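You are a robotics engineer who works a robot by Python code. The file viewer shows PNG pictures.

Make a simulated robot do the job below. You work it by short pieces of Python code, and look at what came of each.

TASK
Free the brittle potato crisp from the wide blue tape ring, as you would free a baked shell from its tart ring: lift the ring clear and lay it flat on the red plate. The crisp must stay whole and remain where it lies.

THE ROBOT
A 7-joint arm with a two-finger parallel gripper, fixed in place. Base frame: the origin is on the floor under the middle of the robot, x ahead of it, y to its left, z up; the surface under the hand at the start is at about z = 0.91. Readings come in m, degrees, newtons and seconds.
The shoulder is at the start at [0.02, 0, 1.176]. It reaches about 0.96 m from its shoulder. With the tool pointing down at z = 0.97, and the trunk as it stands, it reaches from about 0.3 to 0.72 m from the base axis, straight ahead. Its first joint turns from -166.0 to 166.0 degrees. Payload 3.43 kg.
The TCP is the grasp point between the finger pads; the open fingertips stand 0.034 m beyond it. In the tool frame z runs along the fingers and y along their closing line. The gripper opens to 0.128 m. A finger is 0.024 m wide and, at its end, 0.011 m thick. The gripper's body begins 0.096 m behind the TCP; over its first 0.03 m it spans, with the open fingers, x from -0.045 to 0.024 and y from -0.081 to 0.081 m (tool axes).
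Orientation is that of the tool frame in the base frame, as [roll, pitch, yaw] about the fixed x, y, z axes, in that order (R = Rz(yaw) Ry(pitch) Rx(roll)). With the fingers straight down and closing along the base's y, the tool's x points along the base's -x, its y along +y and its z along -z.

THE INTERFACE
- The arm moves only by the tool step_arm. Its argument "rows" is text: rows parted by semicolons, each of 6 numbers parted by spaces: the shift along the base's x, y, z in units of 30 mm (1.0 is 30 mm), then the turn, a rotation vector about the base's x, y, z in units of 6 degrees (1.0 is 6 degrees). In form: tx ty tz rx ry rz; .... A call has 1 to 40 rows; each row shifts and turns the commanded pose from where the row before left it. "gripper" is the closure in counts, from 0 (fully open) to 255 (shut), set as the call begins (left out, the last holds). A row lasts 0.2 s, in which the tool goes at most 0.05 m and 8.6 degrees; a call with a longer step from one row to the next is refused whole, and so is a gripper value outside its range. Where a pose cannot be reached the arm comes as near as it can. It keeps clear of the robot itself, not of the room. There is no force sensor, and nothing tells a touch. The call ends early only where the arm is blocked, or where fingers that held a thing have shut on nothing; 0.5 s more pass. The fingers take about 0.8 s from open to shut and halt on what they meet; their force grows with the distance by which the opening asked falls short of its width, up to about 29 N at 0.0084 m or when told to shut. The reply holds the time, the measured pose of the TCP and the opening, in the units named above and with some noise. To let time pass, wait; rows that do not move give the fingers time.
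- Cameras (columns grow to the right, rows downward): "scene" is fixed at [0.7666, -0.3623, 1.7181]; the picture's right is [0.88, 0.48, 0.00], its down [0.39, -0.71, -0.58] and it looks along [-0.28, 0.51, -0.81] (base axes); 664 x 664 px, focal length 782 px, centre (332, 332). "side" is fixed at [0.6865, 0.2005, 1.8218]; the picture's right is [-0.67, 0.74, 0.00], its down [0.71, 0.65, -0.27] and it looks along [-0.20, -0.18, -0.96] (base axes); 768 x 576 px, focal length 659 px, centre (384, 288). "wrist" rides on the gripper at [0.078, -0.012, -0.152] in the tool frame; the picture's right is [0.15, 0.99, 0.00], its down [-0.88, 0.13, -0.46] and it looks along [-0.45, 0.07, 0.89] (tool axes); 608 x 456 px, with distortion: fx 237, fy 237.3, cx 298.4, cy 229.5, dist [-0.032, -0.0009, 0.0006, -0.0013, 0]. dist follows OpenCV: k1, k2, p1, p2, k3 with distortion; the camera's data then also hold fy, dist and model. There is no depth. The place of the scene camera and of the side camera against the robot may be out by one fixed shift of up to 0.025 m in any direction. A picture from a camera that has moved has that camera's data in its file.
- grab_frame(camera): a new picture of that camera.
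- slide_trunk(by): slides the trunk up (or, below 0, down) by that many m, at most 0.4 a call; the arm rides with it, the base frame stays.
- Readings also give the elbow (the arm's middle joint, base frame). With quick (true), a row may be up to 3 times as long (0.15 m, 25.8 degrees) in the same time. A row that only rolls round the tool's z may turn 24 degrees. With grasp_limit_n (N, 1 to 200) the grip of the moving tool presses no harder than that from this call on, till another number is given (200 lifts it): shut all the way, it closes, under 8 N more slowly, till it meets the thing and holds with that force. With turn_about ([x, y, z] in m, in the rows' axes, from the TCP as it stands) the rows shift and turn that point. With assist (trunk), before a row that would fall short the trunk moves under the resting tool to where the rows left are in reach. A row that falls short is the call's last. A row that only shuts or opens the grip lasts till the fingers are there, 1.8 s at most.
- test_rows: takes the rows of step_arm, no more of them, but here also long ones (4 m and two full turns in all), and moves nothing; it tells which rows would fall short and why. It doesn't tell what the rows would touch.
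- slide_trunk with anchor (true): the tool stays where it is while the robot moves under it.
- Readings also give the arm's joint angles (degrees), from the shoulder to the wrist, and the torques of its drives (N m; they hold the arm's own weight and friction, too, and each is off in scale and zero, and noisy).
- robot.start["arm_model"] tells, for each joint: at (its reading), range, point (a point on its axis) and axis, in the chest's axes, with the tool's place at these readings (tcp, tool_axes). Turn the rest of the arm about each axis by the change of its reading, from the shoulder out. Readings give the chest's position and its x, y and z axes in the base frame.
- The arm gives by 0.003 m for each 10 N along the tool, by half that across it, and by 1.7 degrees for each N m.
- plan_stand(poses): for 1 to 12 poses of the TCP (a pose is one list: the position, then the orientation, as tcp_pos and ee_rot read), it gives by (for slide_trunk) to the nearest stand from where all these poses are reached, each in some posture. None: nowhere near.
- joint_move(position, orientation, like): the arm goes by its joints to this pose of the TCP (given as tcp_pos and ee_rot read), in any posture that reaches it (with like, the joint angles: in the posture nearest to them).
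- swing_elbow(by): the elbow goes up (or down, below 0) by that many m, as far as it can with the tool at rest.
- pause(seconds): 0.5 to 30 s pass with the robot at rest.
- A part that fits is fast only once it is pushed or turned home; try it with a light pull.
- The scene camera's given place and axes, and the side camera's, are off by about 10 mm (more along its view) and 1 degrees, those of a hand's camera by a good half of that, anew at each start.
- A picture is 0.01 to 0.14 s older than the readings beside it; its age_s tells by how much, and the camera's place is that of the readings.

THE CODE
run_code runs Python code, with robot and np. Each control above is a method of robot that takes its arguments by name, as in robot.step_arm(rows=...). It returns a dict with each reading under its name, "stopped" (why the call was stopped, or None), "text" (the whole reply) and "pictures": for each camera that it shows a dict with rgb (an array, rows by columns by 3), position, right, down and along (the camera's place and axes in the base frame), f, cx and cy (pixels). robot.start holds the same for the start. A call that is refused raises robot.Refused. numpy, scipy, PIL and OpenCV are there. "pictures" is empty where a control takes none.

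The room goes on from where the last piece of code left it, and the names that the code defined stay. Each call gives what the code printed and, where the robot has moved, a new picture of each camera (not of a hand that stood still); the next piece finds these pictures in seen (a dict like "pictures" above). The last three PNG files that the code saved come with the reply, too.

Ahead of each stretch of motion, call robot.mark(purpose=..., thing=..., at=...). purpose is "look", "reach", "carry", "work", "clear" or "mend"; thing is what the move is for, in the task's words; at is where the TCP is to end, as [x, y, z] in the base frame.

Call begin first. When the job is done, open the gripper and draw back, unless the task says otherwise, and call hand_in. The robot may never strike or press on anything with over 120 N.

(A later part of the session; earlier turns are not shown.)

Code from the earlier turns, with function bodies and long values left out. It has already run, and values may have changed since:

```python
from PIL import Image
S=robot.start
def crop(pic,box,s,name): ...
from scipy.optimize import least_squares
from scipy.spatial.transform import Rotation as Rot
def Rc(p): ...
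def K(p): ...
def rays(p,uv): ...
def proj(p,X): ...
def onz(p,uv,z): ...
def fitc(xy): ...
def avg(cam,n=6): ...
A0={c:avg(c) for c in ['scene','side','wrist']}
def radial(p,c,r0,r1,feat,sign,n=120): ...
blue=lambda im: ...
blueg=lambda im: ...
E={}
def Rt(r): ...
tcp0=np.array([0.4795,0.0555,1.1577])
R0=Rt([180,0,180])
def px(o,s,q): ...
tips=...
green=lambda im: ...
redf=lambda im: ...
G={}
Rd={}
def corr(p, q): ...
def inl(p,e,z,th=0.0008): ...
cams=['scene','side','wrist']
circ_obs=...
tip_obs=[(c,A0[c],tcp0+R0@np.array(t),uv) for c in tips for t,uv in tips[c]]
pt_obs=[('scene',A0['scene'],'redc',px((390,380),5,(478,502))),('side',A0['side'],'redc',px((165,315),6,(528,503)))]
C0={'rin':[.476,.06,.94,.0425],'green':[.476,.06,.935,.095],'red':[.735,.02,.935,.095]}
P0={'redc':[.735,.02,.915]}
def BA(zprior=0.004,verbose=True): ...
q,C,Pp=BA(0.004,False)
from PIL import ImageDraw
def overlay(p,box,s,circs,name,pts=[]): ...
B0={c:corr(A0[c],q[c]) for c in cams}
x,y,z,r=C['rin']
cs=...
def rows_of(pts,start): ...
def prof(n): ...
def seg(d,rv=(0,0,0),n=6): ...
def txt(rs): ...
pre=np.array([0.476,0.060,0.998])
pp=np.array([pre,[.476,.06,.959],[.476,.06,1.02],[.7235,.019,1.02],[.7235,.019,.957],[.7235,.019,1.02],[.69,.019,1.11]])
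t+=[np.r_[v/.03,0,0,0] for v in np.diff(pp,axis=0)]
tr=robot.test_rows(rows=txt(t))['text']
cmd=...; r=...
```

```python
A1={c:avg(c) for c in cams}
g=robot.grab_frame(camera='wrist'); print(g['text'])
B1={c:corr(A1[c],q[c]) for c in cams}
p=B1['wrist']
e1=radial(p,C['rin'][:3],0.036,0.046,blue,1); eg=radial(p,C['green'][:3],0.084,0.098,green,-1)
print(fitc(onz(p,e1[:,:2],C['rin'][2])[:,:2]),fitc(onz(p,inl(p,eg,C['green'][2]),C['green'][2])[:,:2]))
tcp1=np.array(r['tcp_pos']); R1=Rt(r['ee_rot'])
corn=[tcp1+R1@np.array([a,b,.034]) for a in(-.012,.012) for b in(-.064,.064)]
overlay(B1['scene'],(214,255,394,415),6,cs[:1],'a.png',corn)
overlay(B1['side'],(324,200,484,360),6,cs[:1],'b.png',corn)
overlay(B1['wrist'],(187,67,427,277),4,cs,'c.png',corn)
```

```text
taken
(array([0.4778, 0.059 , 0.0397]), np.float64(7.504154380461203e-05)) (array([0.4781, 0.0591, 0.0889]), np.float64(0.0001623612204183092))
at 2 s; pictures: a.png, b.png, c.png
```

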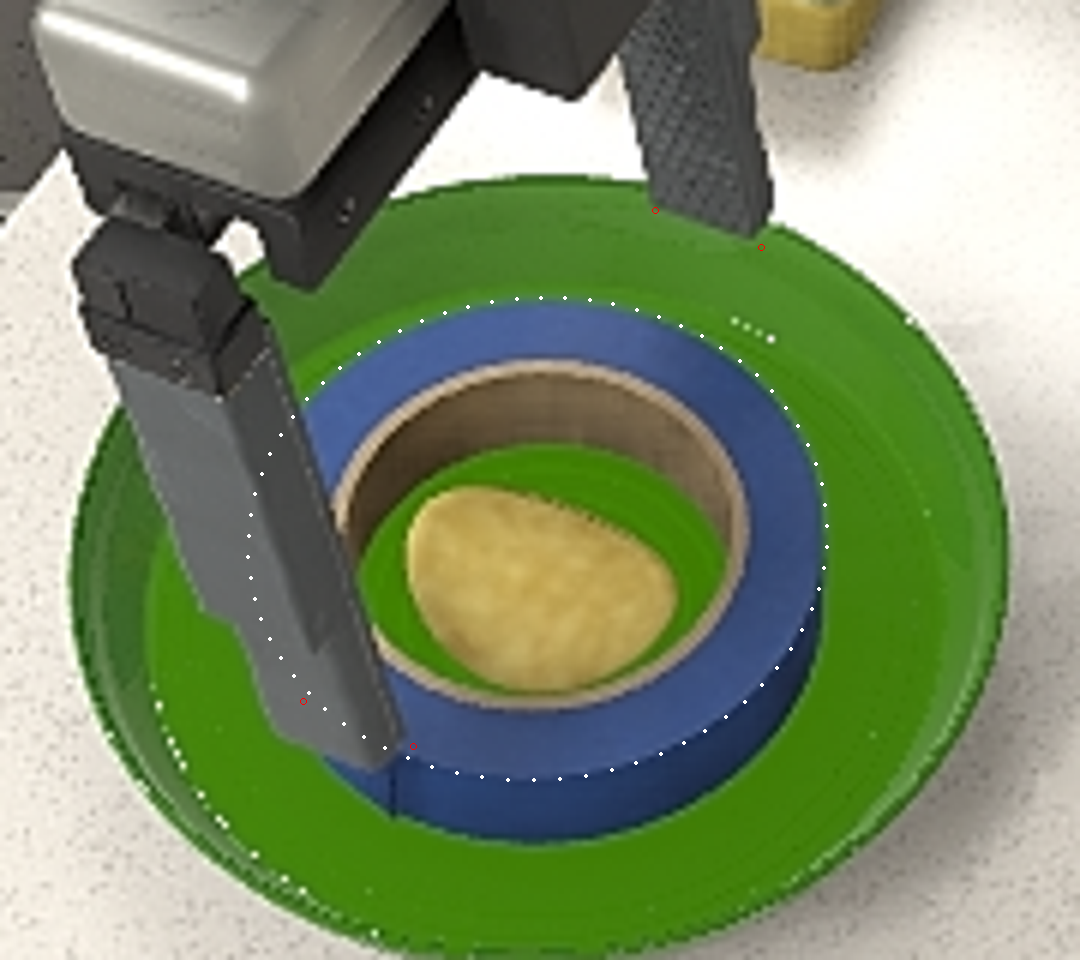

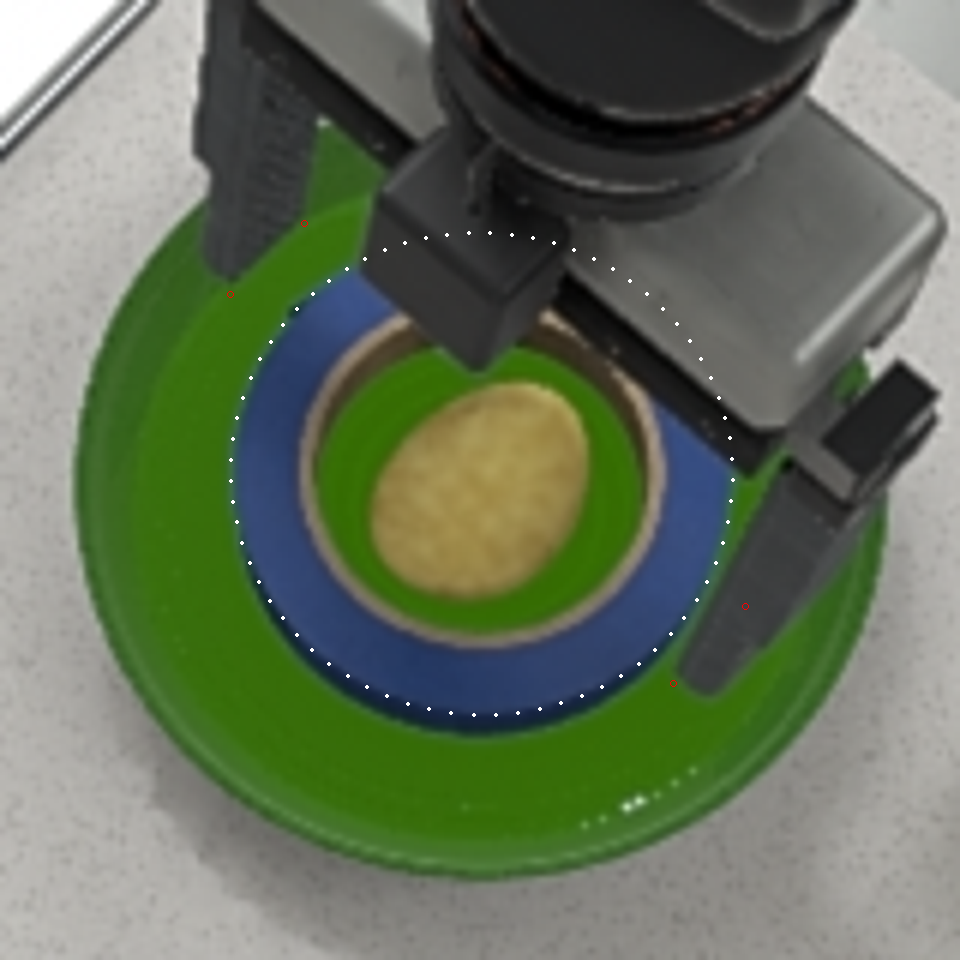

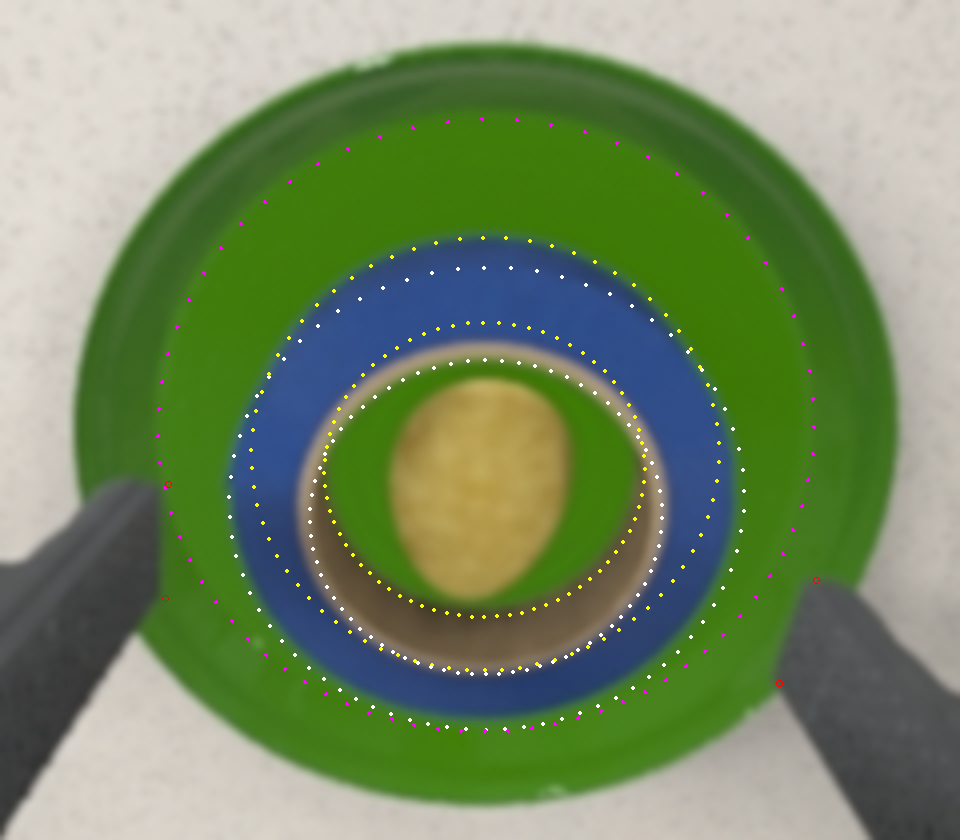

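```python
print([robot.grab_frame(camera='wrist')['pictures']['wrist']['position'] for i in range(3)], A1['wrist']['position'], r['pictures']['wrist']['position'] if r['pictures'] else None, seen['wrist']['position'])
print(R1.T@(A1['wrist']['position']-tcp1), Rt(S['ee_rot']).T@(A0['wrist']['position']-np.array(S['tcp_pos'])))
print(Rc(A1['wrist'])@R1, Rc(A0['wrist'])@Rt(S['ee_rot']))
am=S['arm_model']
def fk(j):
    T=np.eye(4)
    for a,a0,pt,ax in zip(j,am['at'],am['point'],am['axis']):
        Rm=Rot.from_rotvec(np.array(ax)/np.linalg.norm(ax)*np.radians(a-a0)).as_matrix()
        M=np.eye(4); M[:3,:3]=Rm; M[:3,3]=pt-Rm@pt; T=T@M
    return (T@np.r_[am['tcp'],1])[:3]
print(fk(r['joint angles'])+r['chest position'], fk(S['joint angles'])+S['chest position'])
```

```text
[array([0.3775, 0.0479, 1.1394]), array([0.3775, 0.0479, 1.1394]), array([0.3775, 0.0479, 1.1394])] [0.3775 0.0479 1.1394] None [0.3775 0.0479 1.1394]
[ 0.078  -0.0129 -0.1533] [ 0.0774 -0.0108 -0.1544]
[[ 0.1477  0.989   0.0013]
 [-0.8803  0.132  -0.4556]
 [-0.4508  0.0661  0.8902]] [[ 0.1457  0.9893  0.002 ]
 [-0.8815  0.1308 -0.4537]
 [-0.4491  0.0644  0.8912]]
[0.4755 0.06   0.9982] [0.4792 0.0558 1.1578]
at 2 s; pictures: none, as the robot has not moved
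```

```python
camT=np.array([0.078,-0.012,-0.153]); camR=(Rc(A1['wrist'])@R1+Rc(A0['wrist'])@Rt(S['ee_rot']))/2
def wr(p,tcp,R):
    o=dict(p); o['position']=tcp+R@camT; o['right'],o['down'],o['along']=camR@R.T; return o
T0=np.array([0.4793,0.0556,1.1577]); R0=Rt([179.95,0.03,180]); T1=np.array([0.4757,0.0602,0.9982]); R1=Rt([179.95,7.97,179.95])
W0=wr(A0['wrist'],T0,R0); W1=wr(A1['wrist'],T1,R1)
A0m=dict(A0); A0m['wrist']=W0
circ_obs=[]
for c in cams:
    p=A0m[c]
    circ_obs+= [(c,p,'rin',inl(p,E[c][0],.94)),(c,p,'green',inl(p,G[c],.935)),(c,p,'red',inl(p,Rd[c],.935,0.0012))]
circ_obs+=[('wrist',W1,'rin',inl(B1['wrist'],e1,.94)),('wrist',W1,'green',inl(B1['wrist'],eg,.935))]
hw=np.array([0.0113/0.012,1,1])
tip_obs=[(c,A0m[c],T0+R0@(np.array(t)*hw),uv) for c in tips for t,uv in tips[c]]
tips1={'scene':[((.012,.064,.034),px((214,255),6,(652,203))),((-.012,.064,.034),px((214,255),6,(752,238))),((-.012,-.064,.034),px((214,255),6,(404,738)))],
'side':[((-.012,-.064,.034),px((324,200),6,(230,284))),((.012,-.064,.034),px((324,200),6,(302,216))),((-.012,.064,.034),px((324,200),6,(674,675)))]}
tip_obs+=[(c,A1[c],T1+R1@(np.array(t)*hw),uv) for c in tips1 for t,uv in tips1[c]]
q,C,Pp=BA(0.02)
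```

```text
scene rin -0.17 0.14
scene green 0.02 0.21
scene red 0.11 0.22
side rin -0.01 0.11
side green 0.0 0.16
side red -0.13 0.12
wrist rin 0.29 0.09
wrist green 0.08 0.13
wrist red 0.0 0.31
wrist rin -0.03 0.09
wrist green -0.06 0.17
wrist tip [ 0.1714 -0.2206]
wrist tip [ 0.0186 -0.1409]
wrist tip [-0.2061 -0.1431]
wrist tip [-0.2934  0.2445]
scene tip [-0.2193 -0.2416]
scene tip [-0.8299 -0.3144]
scene tip [ 0.4351 -0.8982]
side tip [0.3294 0.645 ]
side tip [-0.6551 -0.5895]
scene tip [-0.0176  0.5122]
scene tip [-0.0872  0.4377]
scene tip [0.5574 0.0318]
side tip [0.2956 0.2414]
side tip [-0.0735  0.4198]
side tip [-0.2799 -0.3573]
scene redc [0.2183 0.0559]
side redc [ 0.1517 -0.2301]
({'scene': array([0.0016, 0.0012, 0.0242, 0.0287, 0.0188, 0.0015]), 'side': array([ 0.0065, -0.003 ,  0.0363,  0.0143, -0.0033,  0.0012]), 'wrist': array([-0.0065, -0.0034,  0.0127,  0.0092, -0.0018,  0.004 ])}, {'rin': array([0.4798, 0.0602, 0.9401, 0.0407]), 'green': array([0.48  , 0.0603, 0.9343, 0.091 ]), 'red': array([0.7296, 0.0191, 0.9343, 0.0912])}, {'redc': array([0.7295, 0.0188, 0.9116])})
sd ({'rin': array([0.0003, 0.0003, 0.0006, 0.0001]), 'green': array([0.0003, 0.0003, 0.0006, 0.0003]), 'red': array([0.0008, 0.0008, 0.0009, 0.0003])}, {'redc': array([0.001 , 0.001 , 0.0019])}) cost 21.112538388643518
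at 2 s; pictures: none, as the robot has not moved
```

```python
gp=np.array([0.4764,0.0600,0.9565])
robot.mark(purpose='reach',thing='blue tape ring',at=gp.tolist())
r=robot.step_arm(rows=txt(seg(gp-cmd,n=5))); cmd=gp.copy(); print(r['text'])
if r['stopped'] is None and np.linalg.norm(np.array(r['tcp_pos'])-gp)<0.0025:
    r=robot.step_arm(rows='0 0 0 0 0 0',gripper=255,grasp_limit_n=15); print(r['text'])
```

```text
t: 3.5
tcp_pos: [0.4756, 0.06, 0.9554]
ee_rot: [179.9, 7.8, 180.0]
grip_width: 0.128
joint angles: [-8.6, 28.1, -0.6, 118.1, -1.7, 26.0, 9.6]
joint torques: [0.2, -15.73, 0.27, -6.18, -0.23, -0.12, -0.06]
elbow: [0.2185, 0.028, 1.475]
joints allow a turn about the tool's z of: [220.0, -230.0]
trunk travel left (down, up): [-0.24, 0.085]
chest position: [-0.0003, -0.0002, 1.1762]
chest axes: [[1.0, 0.0, -0.0001], [0.0, 1.0, 0.0], [0.0001, 0.0, 1.0]]
t: 4.9
tcp_pos: [0.4755, 0.06, 0.9552]
ee_rot: [179.9, 7.9, 180.0]
grip_width: 0.1117
joint angles: [-8.6, 28.2, -0.6, 118.2, -1.8, 25.9, 9.7]
joint torques: [0.5, -16.01, 0.38, -6.55, -0.24, -0.1, -0.13]
elbow: [0.2185, 0.028, 1.475]
joints allow a turn about the tool's z of: [220.0, -230.0]
trunk travel left (down, up): [-0.24, 0.085]
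chest position: [-0.0003, -0.0002, 1.1762]
chest axes: [[1.0, 0.0, 0.0], [0.0, 1.0, 0.0], [0.0, 0.0, 1.0]]
at 5 s; pictures: scene, wrist, side
```

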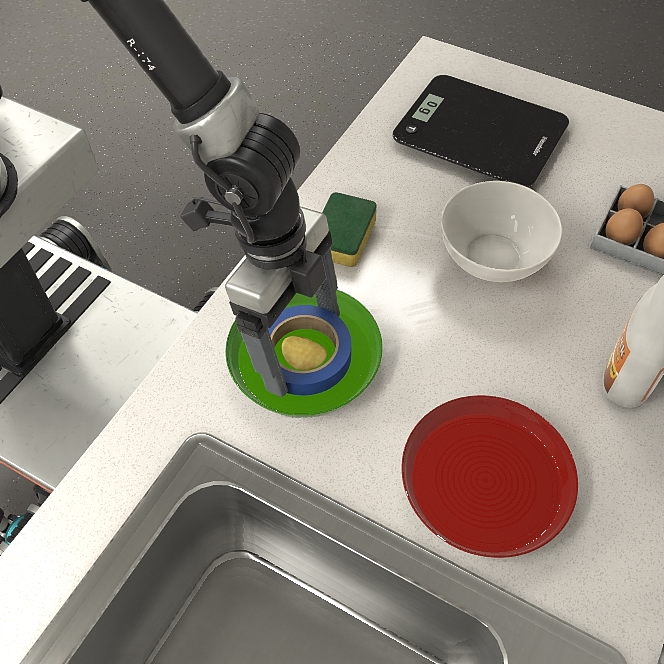

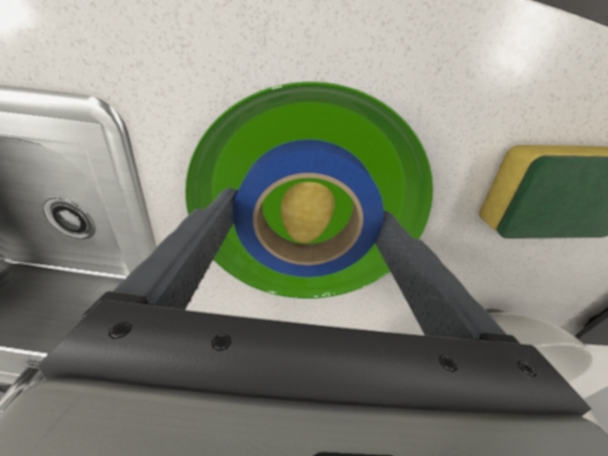

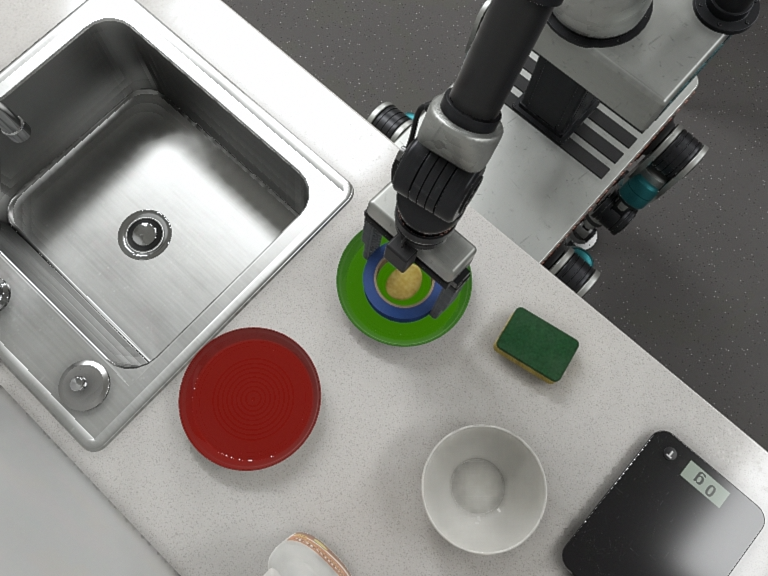

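```python
Gp=dict(seen); zg=r['tcp_pos'][2]
up=cmd+[0,0,0.055]
robot.mark(purpose='carry',thing='blue tape ring',at=up.tolist())
r=robot.step_arm(rows=txt(seg(up-cmd,n=7))); cmd=up.copy(); print(r['text'])
```

```text
t: 6.9
tcp_pos: [0.4754, 0.0616, 1.0102]
ee_rot: [179.9, 7.7, 180.0]
grip_width: 0.1117
joint angles: [-8.6, 21.7, -0.4, 116.6, -1.6, 33.9, 9.5]
joint torques: [0.23, -16.19, 0.36, -7.95, -0.24, 0.05, -0.05]
elbow: [0.1866, 0.0252, 1.4967]
joints allow a turn about the tool's z of: [220.0, -230.0]
trunk travel left (down, up): [-0.24, 0.085]
chest position: [-0.0002, -0.0002, 1.1762]
chest axes: [[1.0, 0.0, -0.0001], [0.0, 1.0, 0.0], [0.0001, 0.0, 1.0]]
at 7 s; pictures: scene, wrist, side
```

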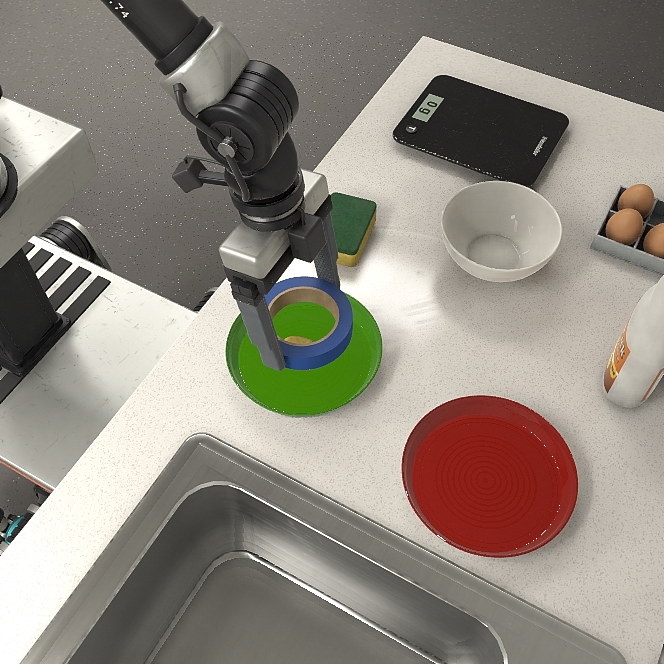

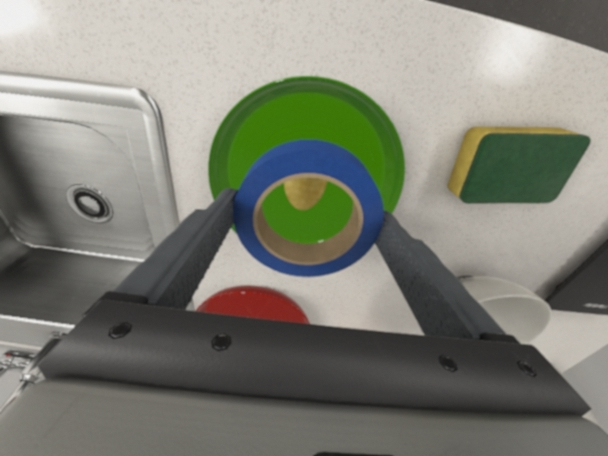

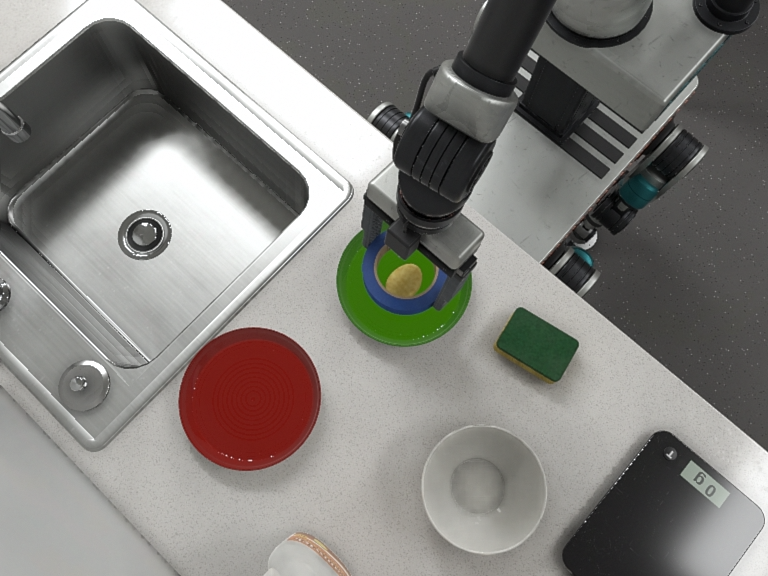

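```python
pl=np.array([0.7258,0.019,0.9565])
d=pl-cmd
N=16; rs=np.zeros((N,6))
rs[:11,:2]=np.outer(prof(11),d[:2])/.03
rs[9:,2]=prof(7)*d[2]/.03
print(cmd+np.cumsum(rs[:,:3],0)*.03)
tr=robot.test_rows(rows=txt(rs))['text']; print(tr)
if 'every row is in reach' in tr:
    robot.mark(purpose='carry',thing='blue tape ring',at=pl.tolist())
    r=robot.step_arm(rows=txt(rs)); cmd=pl.copy(); print(r['text'])
```

```text
[[0.4815 0.0592 1.0115]
 [0.4962 0.0567 1.0115]
 [0.5194 0.0529 1.0115]
 [0.5493 0.048  1.0115]
 [0.5834 0.0424 1.0115]
 [0.6188 0.0366 1.0115]
 [0.6529 0.031  1.0115]
 [0.6828 0.0261 1.0115]
 [0.706  0.0223 1.0115]
 [0.7207 0.0198 1.0088]
 [0.7258 0.019  1.0011]
 [0.7258 0.019  0.9901]
 [0.7258 0.019  0.9779]
 [0.7258 0.019  0.9669]
 [0.7258 0.019  0.9592]
 [0.7258 0.019  0.9565]]
every row is in reach
t: 10.5
tcp_pos: [0.7253, 0.0187, 0.9566]
ee_rot: [-179.9, 8.1, 180.0]
grip_width: 0.1117
joint angles: [-1.6, 62.0, 0.0, 51.7, -0.3, 58.1, 1.8]
joint torques: [0.77, -25.21, 0.61, -9.47, -0.19, 0.01, -0.1]
elbow: [0.3544, 0.0083, 1.3116]
joints allow a turn about the tool's z of: [190.0, -190.0]
trunk travel left (down, up): [-0.24, 0.085]
chest position: [-0.0003, -0.0002, 1.1762]
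chest axes: [[1.0, 0.0, 0.0], [0.0, 1.0, 0.0], [0.0, 0.0, 1.0]]
at 11 s; pictures: scene, wrist, side
```

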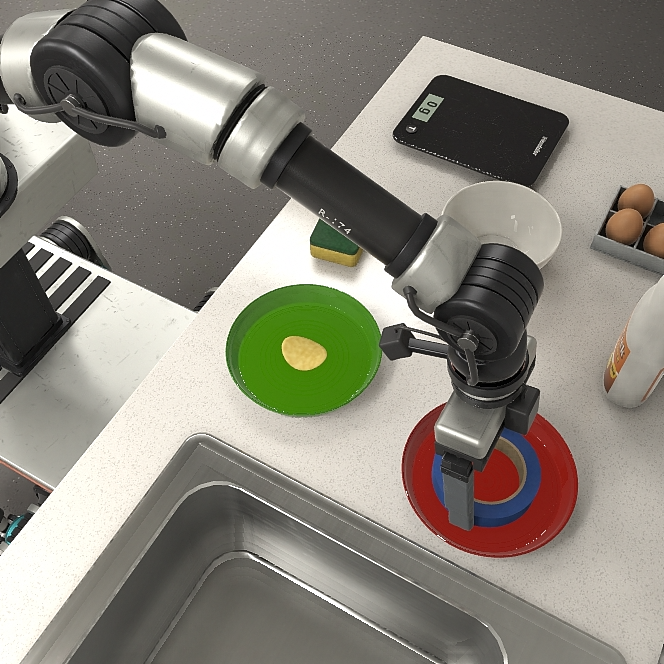

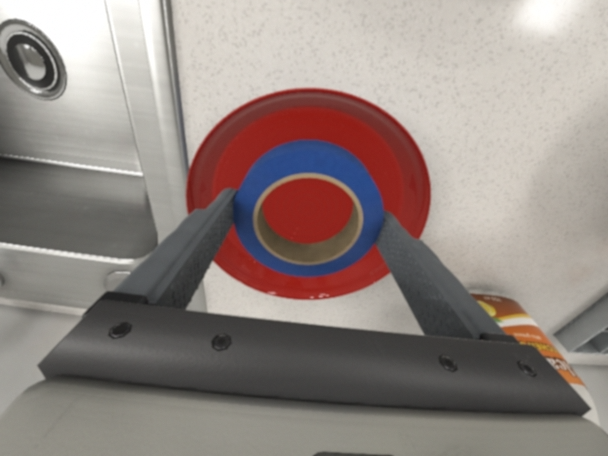

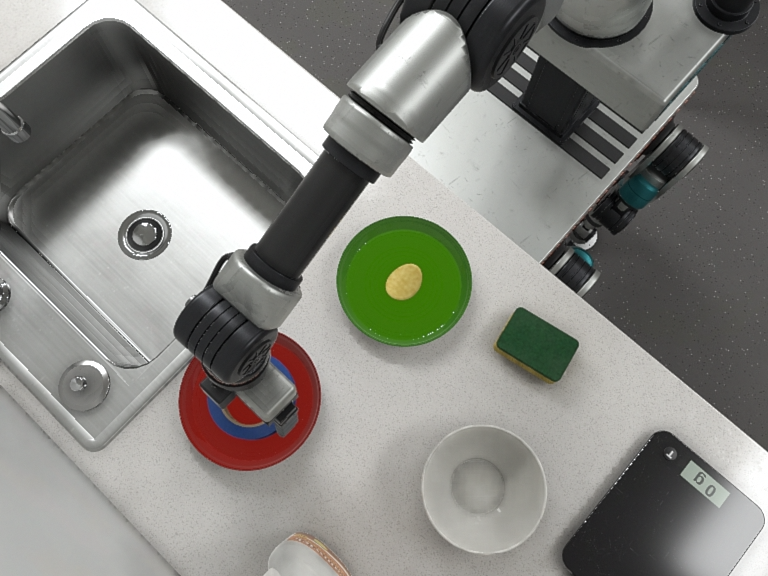

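```python
dn=cmd+[0,0,-0.0018]
robot.mark(purpose='carry',thing='blue tape ring',at=dn.tolist())
r=robot.step_arm(rows=txt(seg(dn-cmd,n=1))); cmd=dn.copy(); print(r['text'])
end=np.array([0.69,0.019,1.10])
robot.mark(purpose='clear',thing='blue tape ring',at=end.tolist())
r=robot.step_arm(rows='0 0 0 0 0 0',gripper=0); print(r['text'])
if r['grip_width']>0.125:
    d=end-cmd; rs=np.zeros((9,6)); rs[:,2]=prof(9)*d[2]/.03; rs[3:,0]=prof(6)*d[0]/.03
    r=robot.step_arm(rows=txt(rs)); cmd=end.copy(); print(r['text'])
F={c:avg(c,4) for c in ['scene','side']}
def pair(c,box,s,name):
    a=[Image.fromarray(p[c]['rgb']).crop(box) for p in (A0,F)]
    im=Image.fromarray(np.hstack([np.array(i) for i in a])); im.resize((im.width*s,im.height*s),Image.BICUBIC).save(name)
pair('side',(324,200,484,360),4,'a.png'); pair('scene',(214,265,394,425),4,'b.png'); pair('scene',(390,380,590,570),3,'c.png')
```

```text
t: 10.9
tcp_pos: [0.7253, 0.0187, 0.9564]
ee_rot: [-180.0, 8.0, 180.0]
grip_width: 0.1117
joint angles: [-1.6, 62.1, 0.0, 51.5, -0.3, 58.2, 1.7]
joint torques: [0.55, -23.48, 0.66, -8.45, -0.22, 0.17, -0.12]
elbow: [0.3548, 0.0071, 1.3118]
joints allow a turn about the tool's z of: [190.0, -190.0]
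trunk travel left (down, up): [-0.24, 0.085]
chest position: [-0.0004, -0.0002, 1.1762]
chest axes: [[1.0, 0.0, 0.0001], [0.0, 1.0, 0.0], [-0.0001, 0.0, 1.0]]
t: 11.5
tcp_pos: [0.7255, 0.0185, 0.9544]
ee_rot: [180.0, 8.1, -179.9]
grip_width: 0.1275
joint angles: [-1.5, 62.3, 0.1, 51.5, -0.2, 58.1, 1.7]
joint torques: [0.14, -25.71, 0.17, -8.75, -0.3, -0.14, -0.01]
elbow: [0.3537, 0.0058, 1.3105]
joints allow a turn about the tool's z of: [190.0, -190.0]
trunk travel left (down, up): [-0.24, 0.085]
chest position: [-0.0004, -0.0002, 1.1762]
chest axes: [[1.0, 0.0, 0.0001], [0.0, 1.0, 0.0], [-0.0001, 0.0, 1.0]]
t: 13.8
tcp_pos: [0.6886, 0.0194, 1.1001]
ee_rot: [-179.9, 8.2, -179.9]
grip_width: 0.1275
joint angles: [-1.7, 46.4, 0.0, 57.4, -0.3, 67.9, 1.8]
joint torques: [0.29, -23.18, 0.43, -9.69, -0.23, 0.1, -0.04]
elbow: [0.3064, 0.01, 1.3992]
joints allow a turn about the tool's z of: [190.0, -190.0]
trunk travel left (down, up): [-0.24, 0.085]
chest position: [-0.0003, -0.0002, 1.1762]
chest axes: [[1.0, 0.0, 0.0], [0.0, 1.0, 0.0], [0.0, 0.0, 1.0]]
at 14 s; pictures: scene, wrist, side, a.png, b.png, c.png
```

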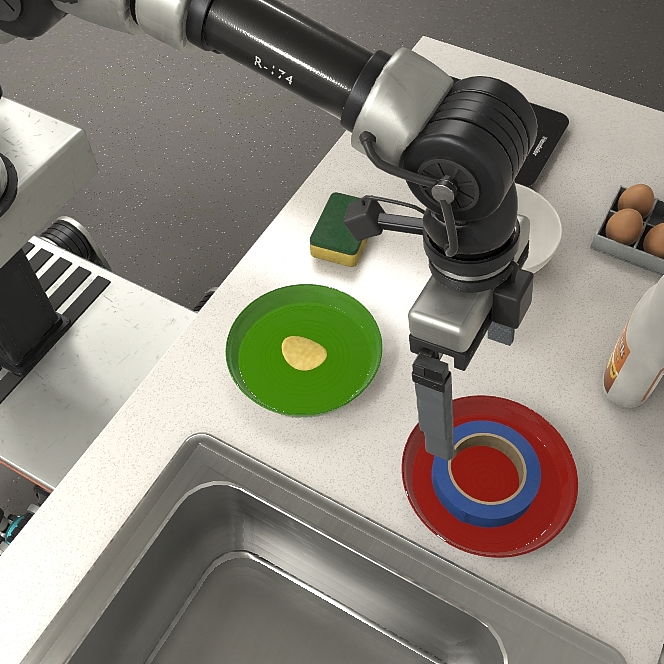

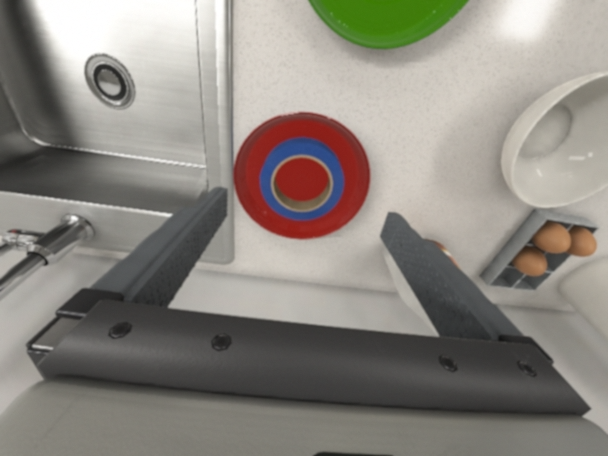

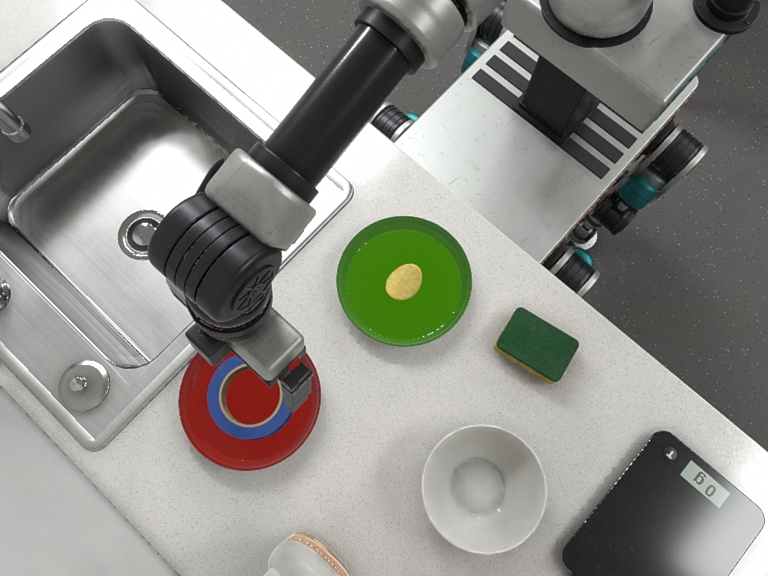

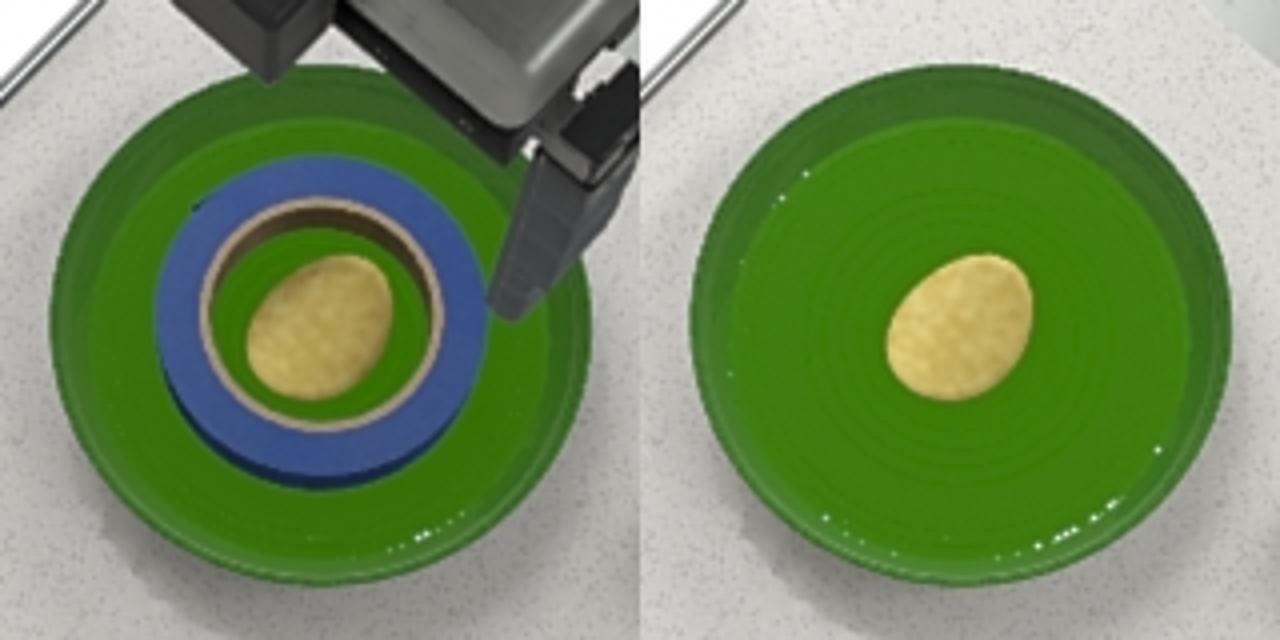

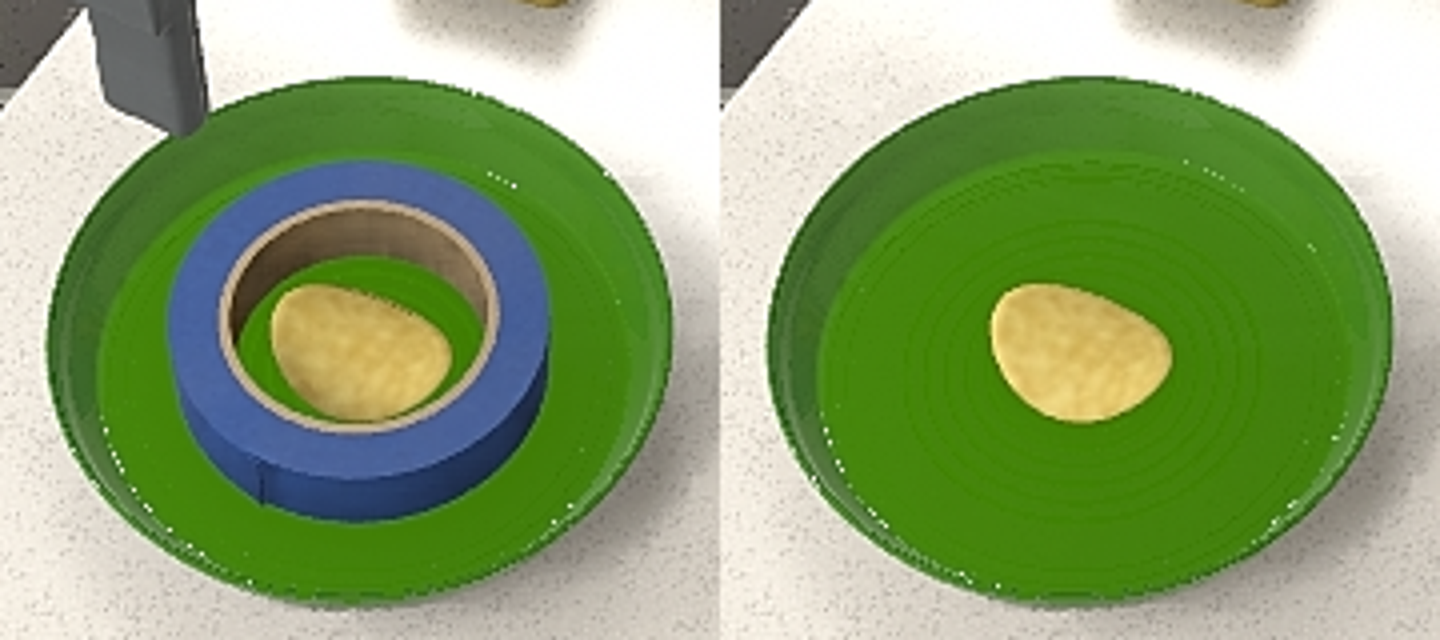

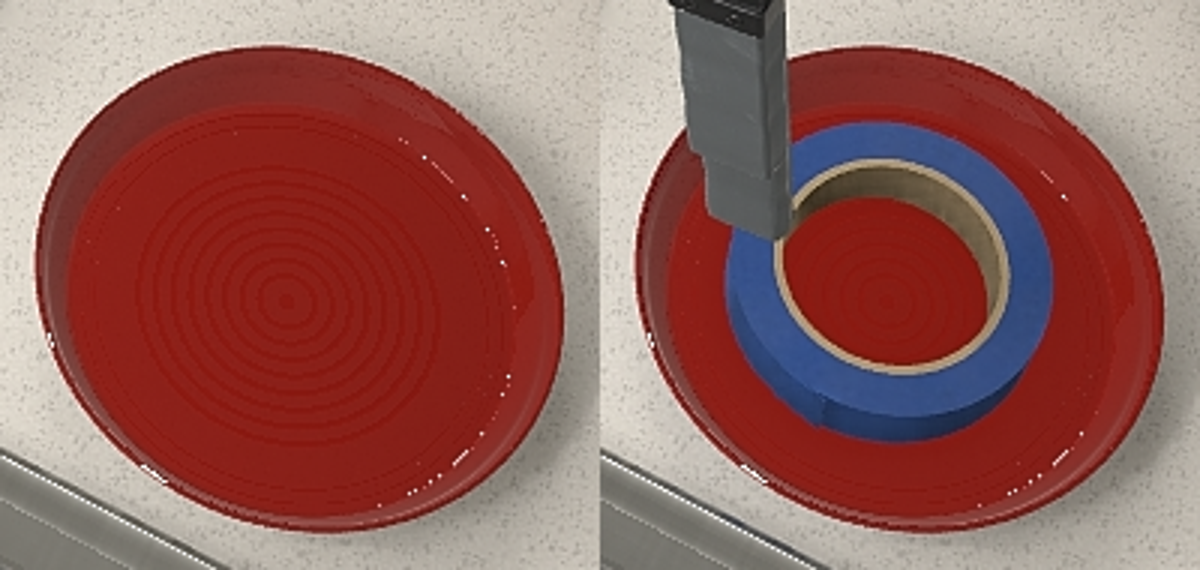

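Request:
hand_in()

```text
Handed in.
```

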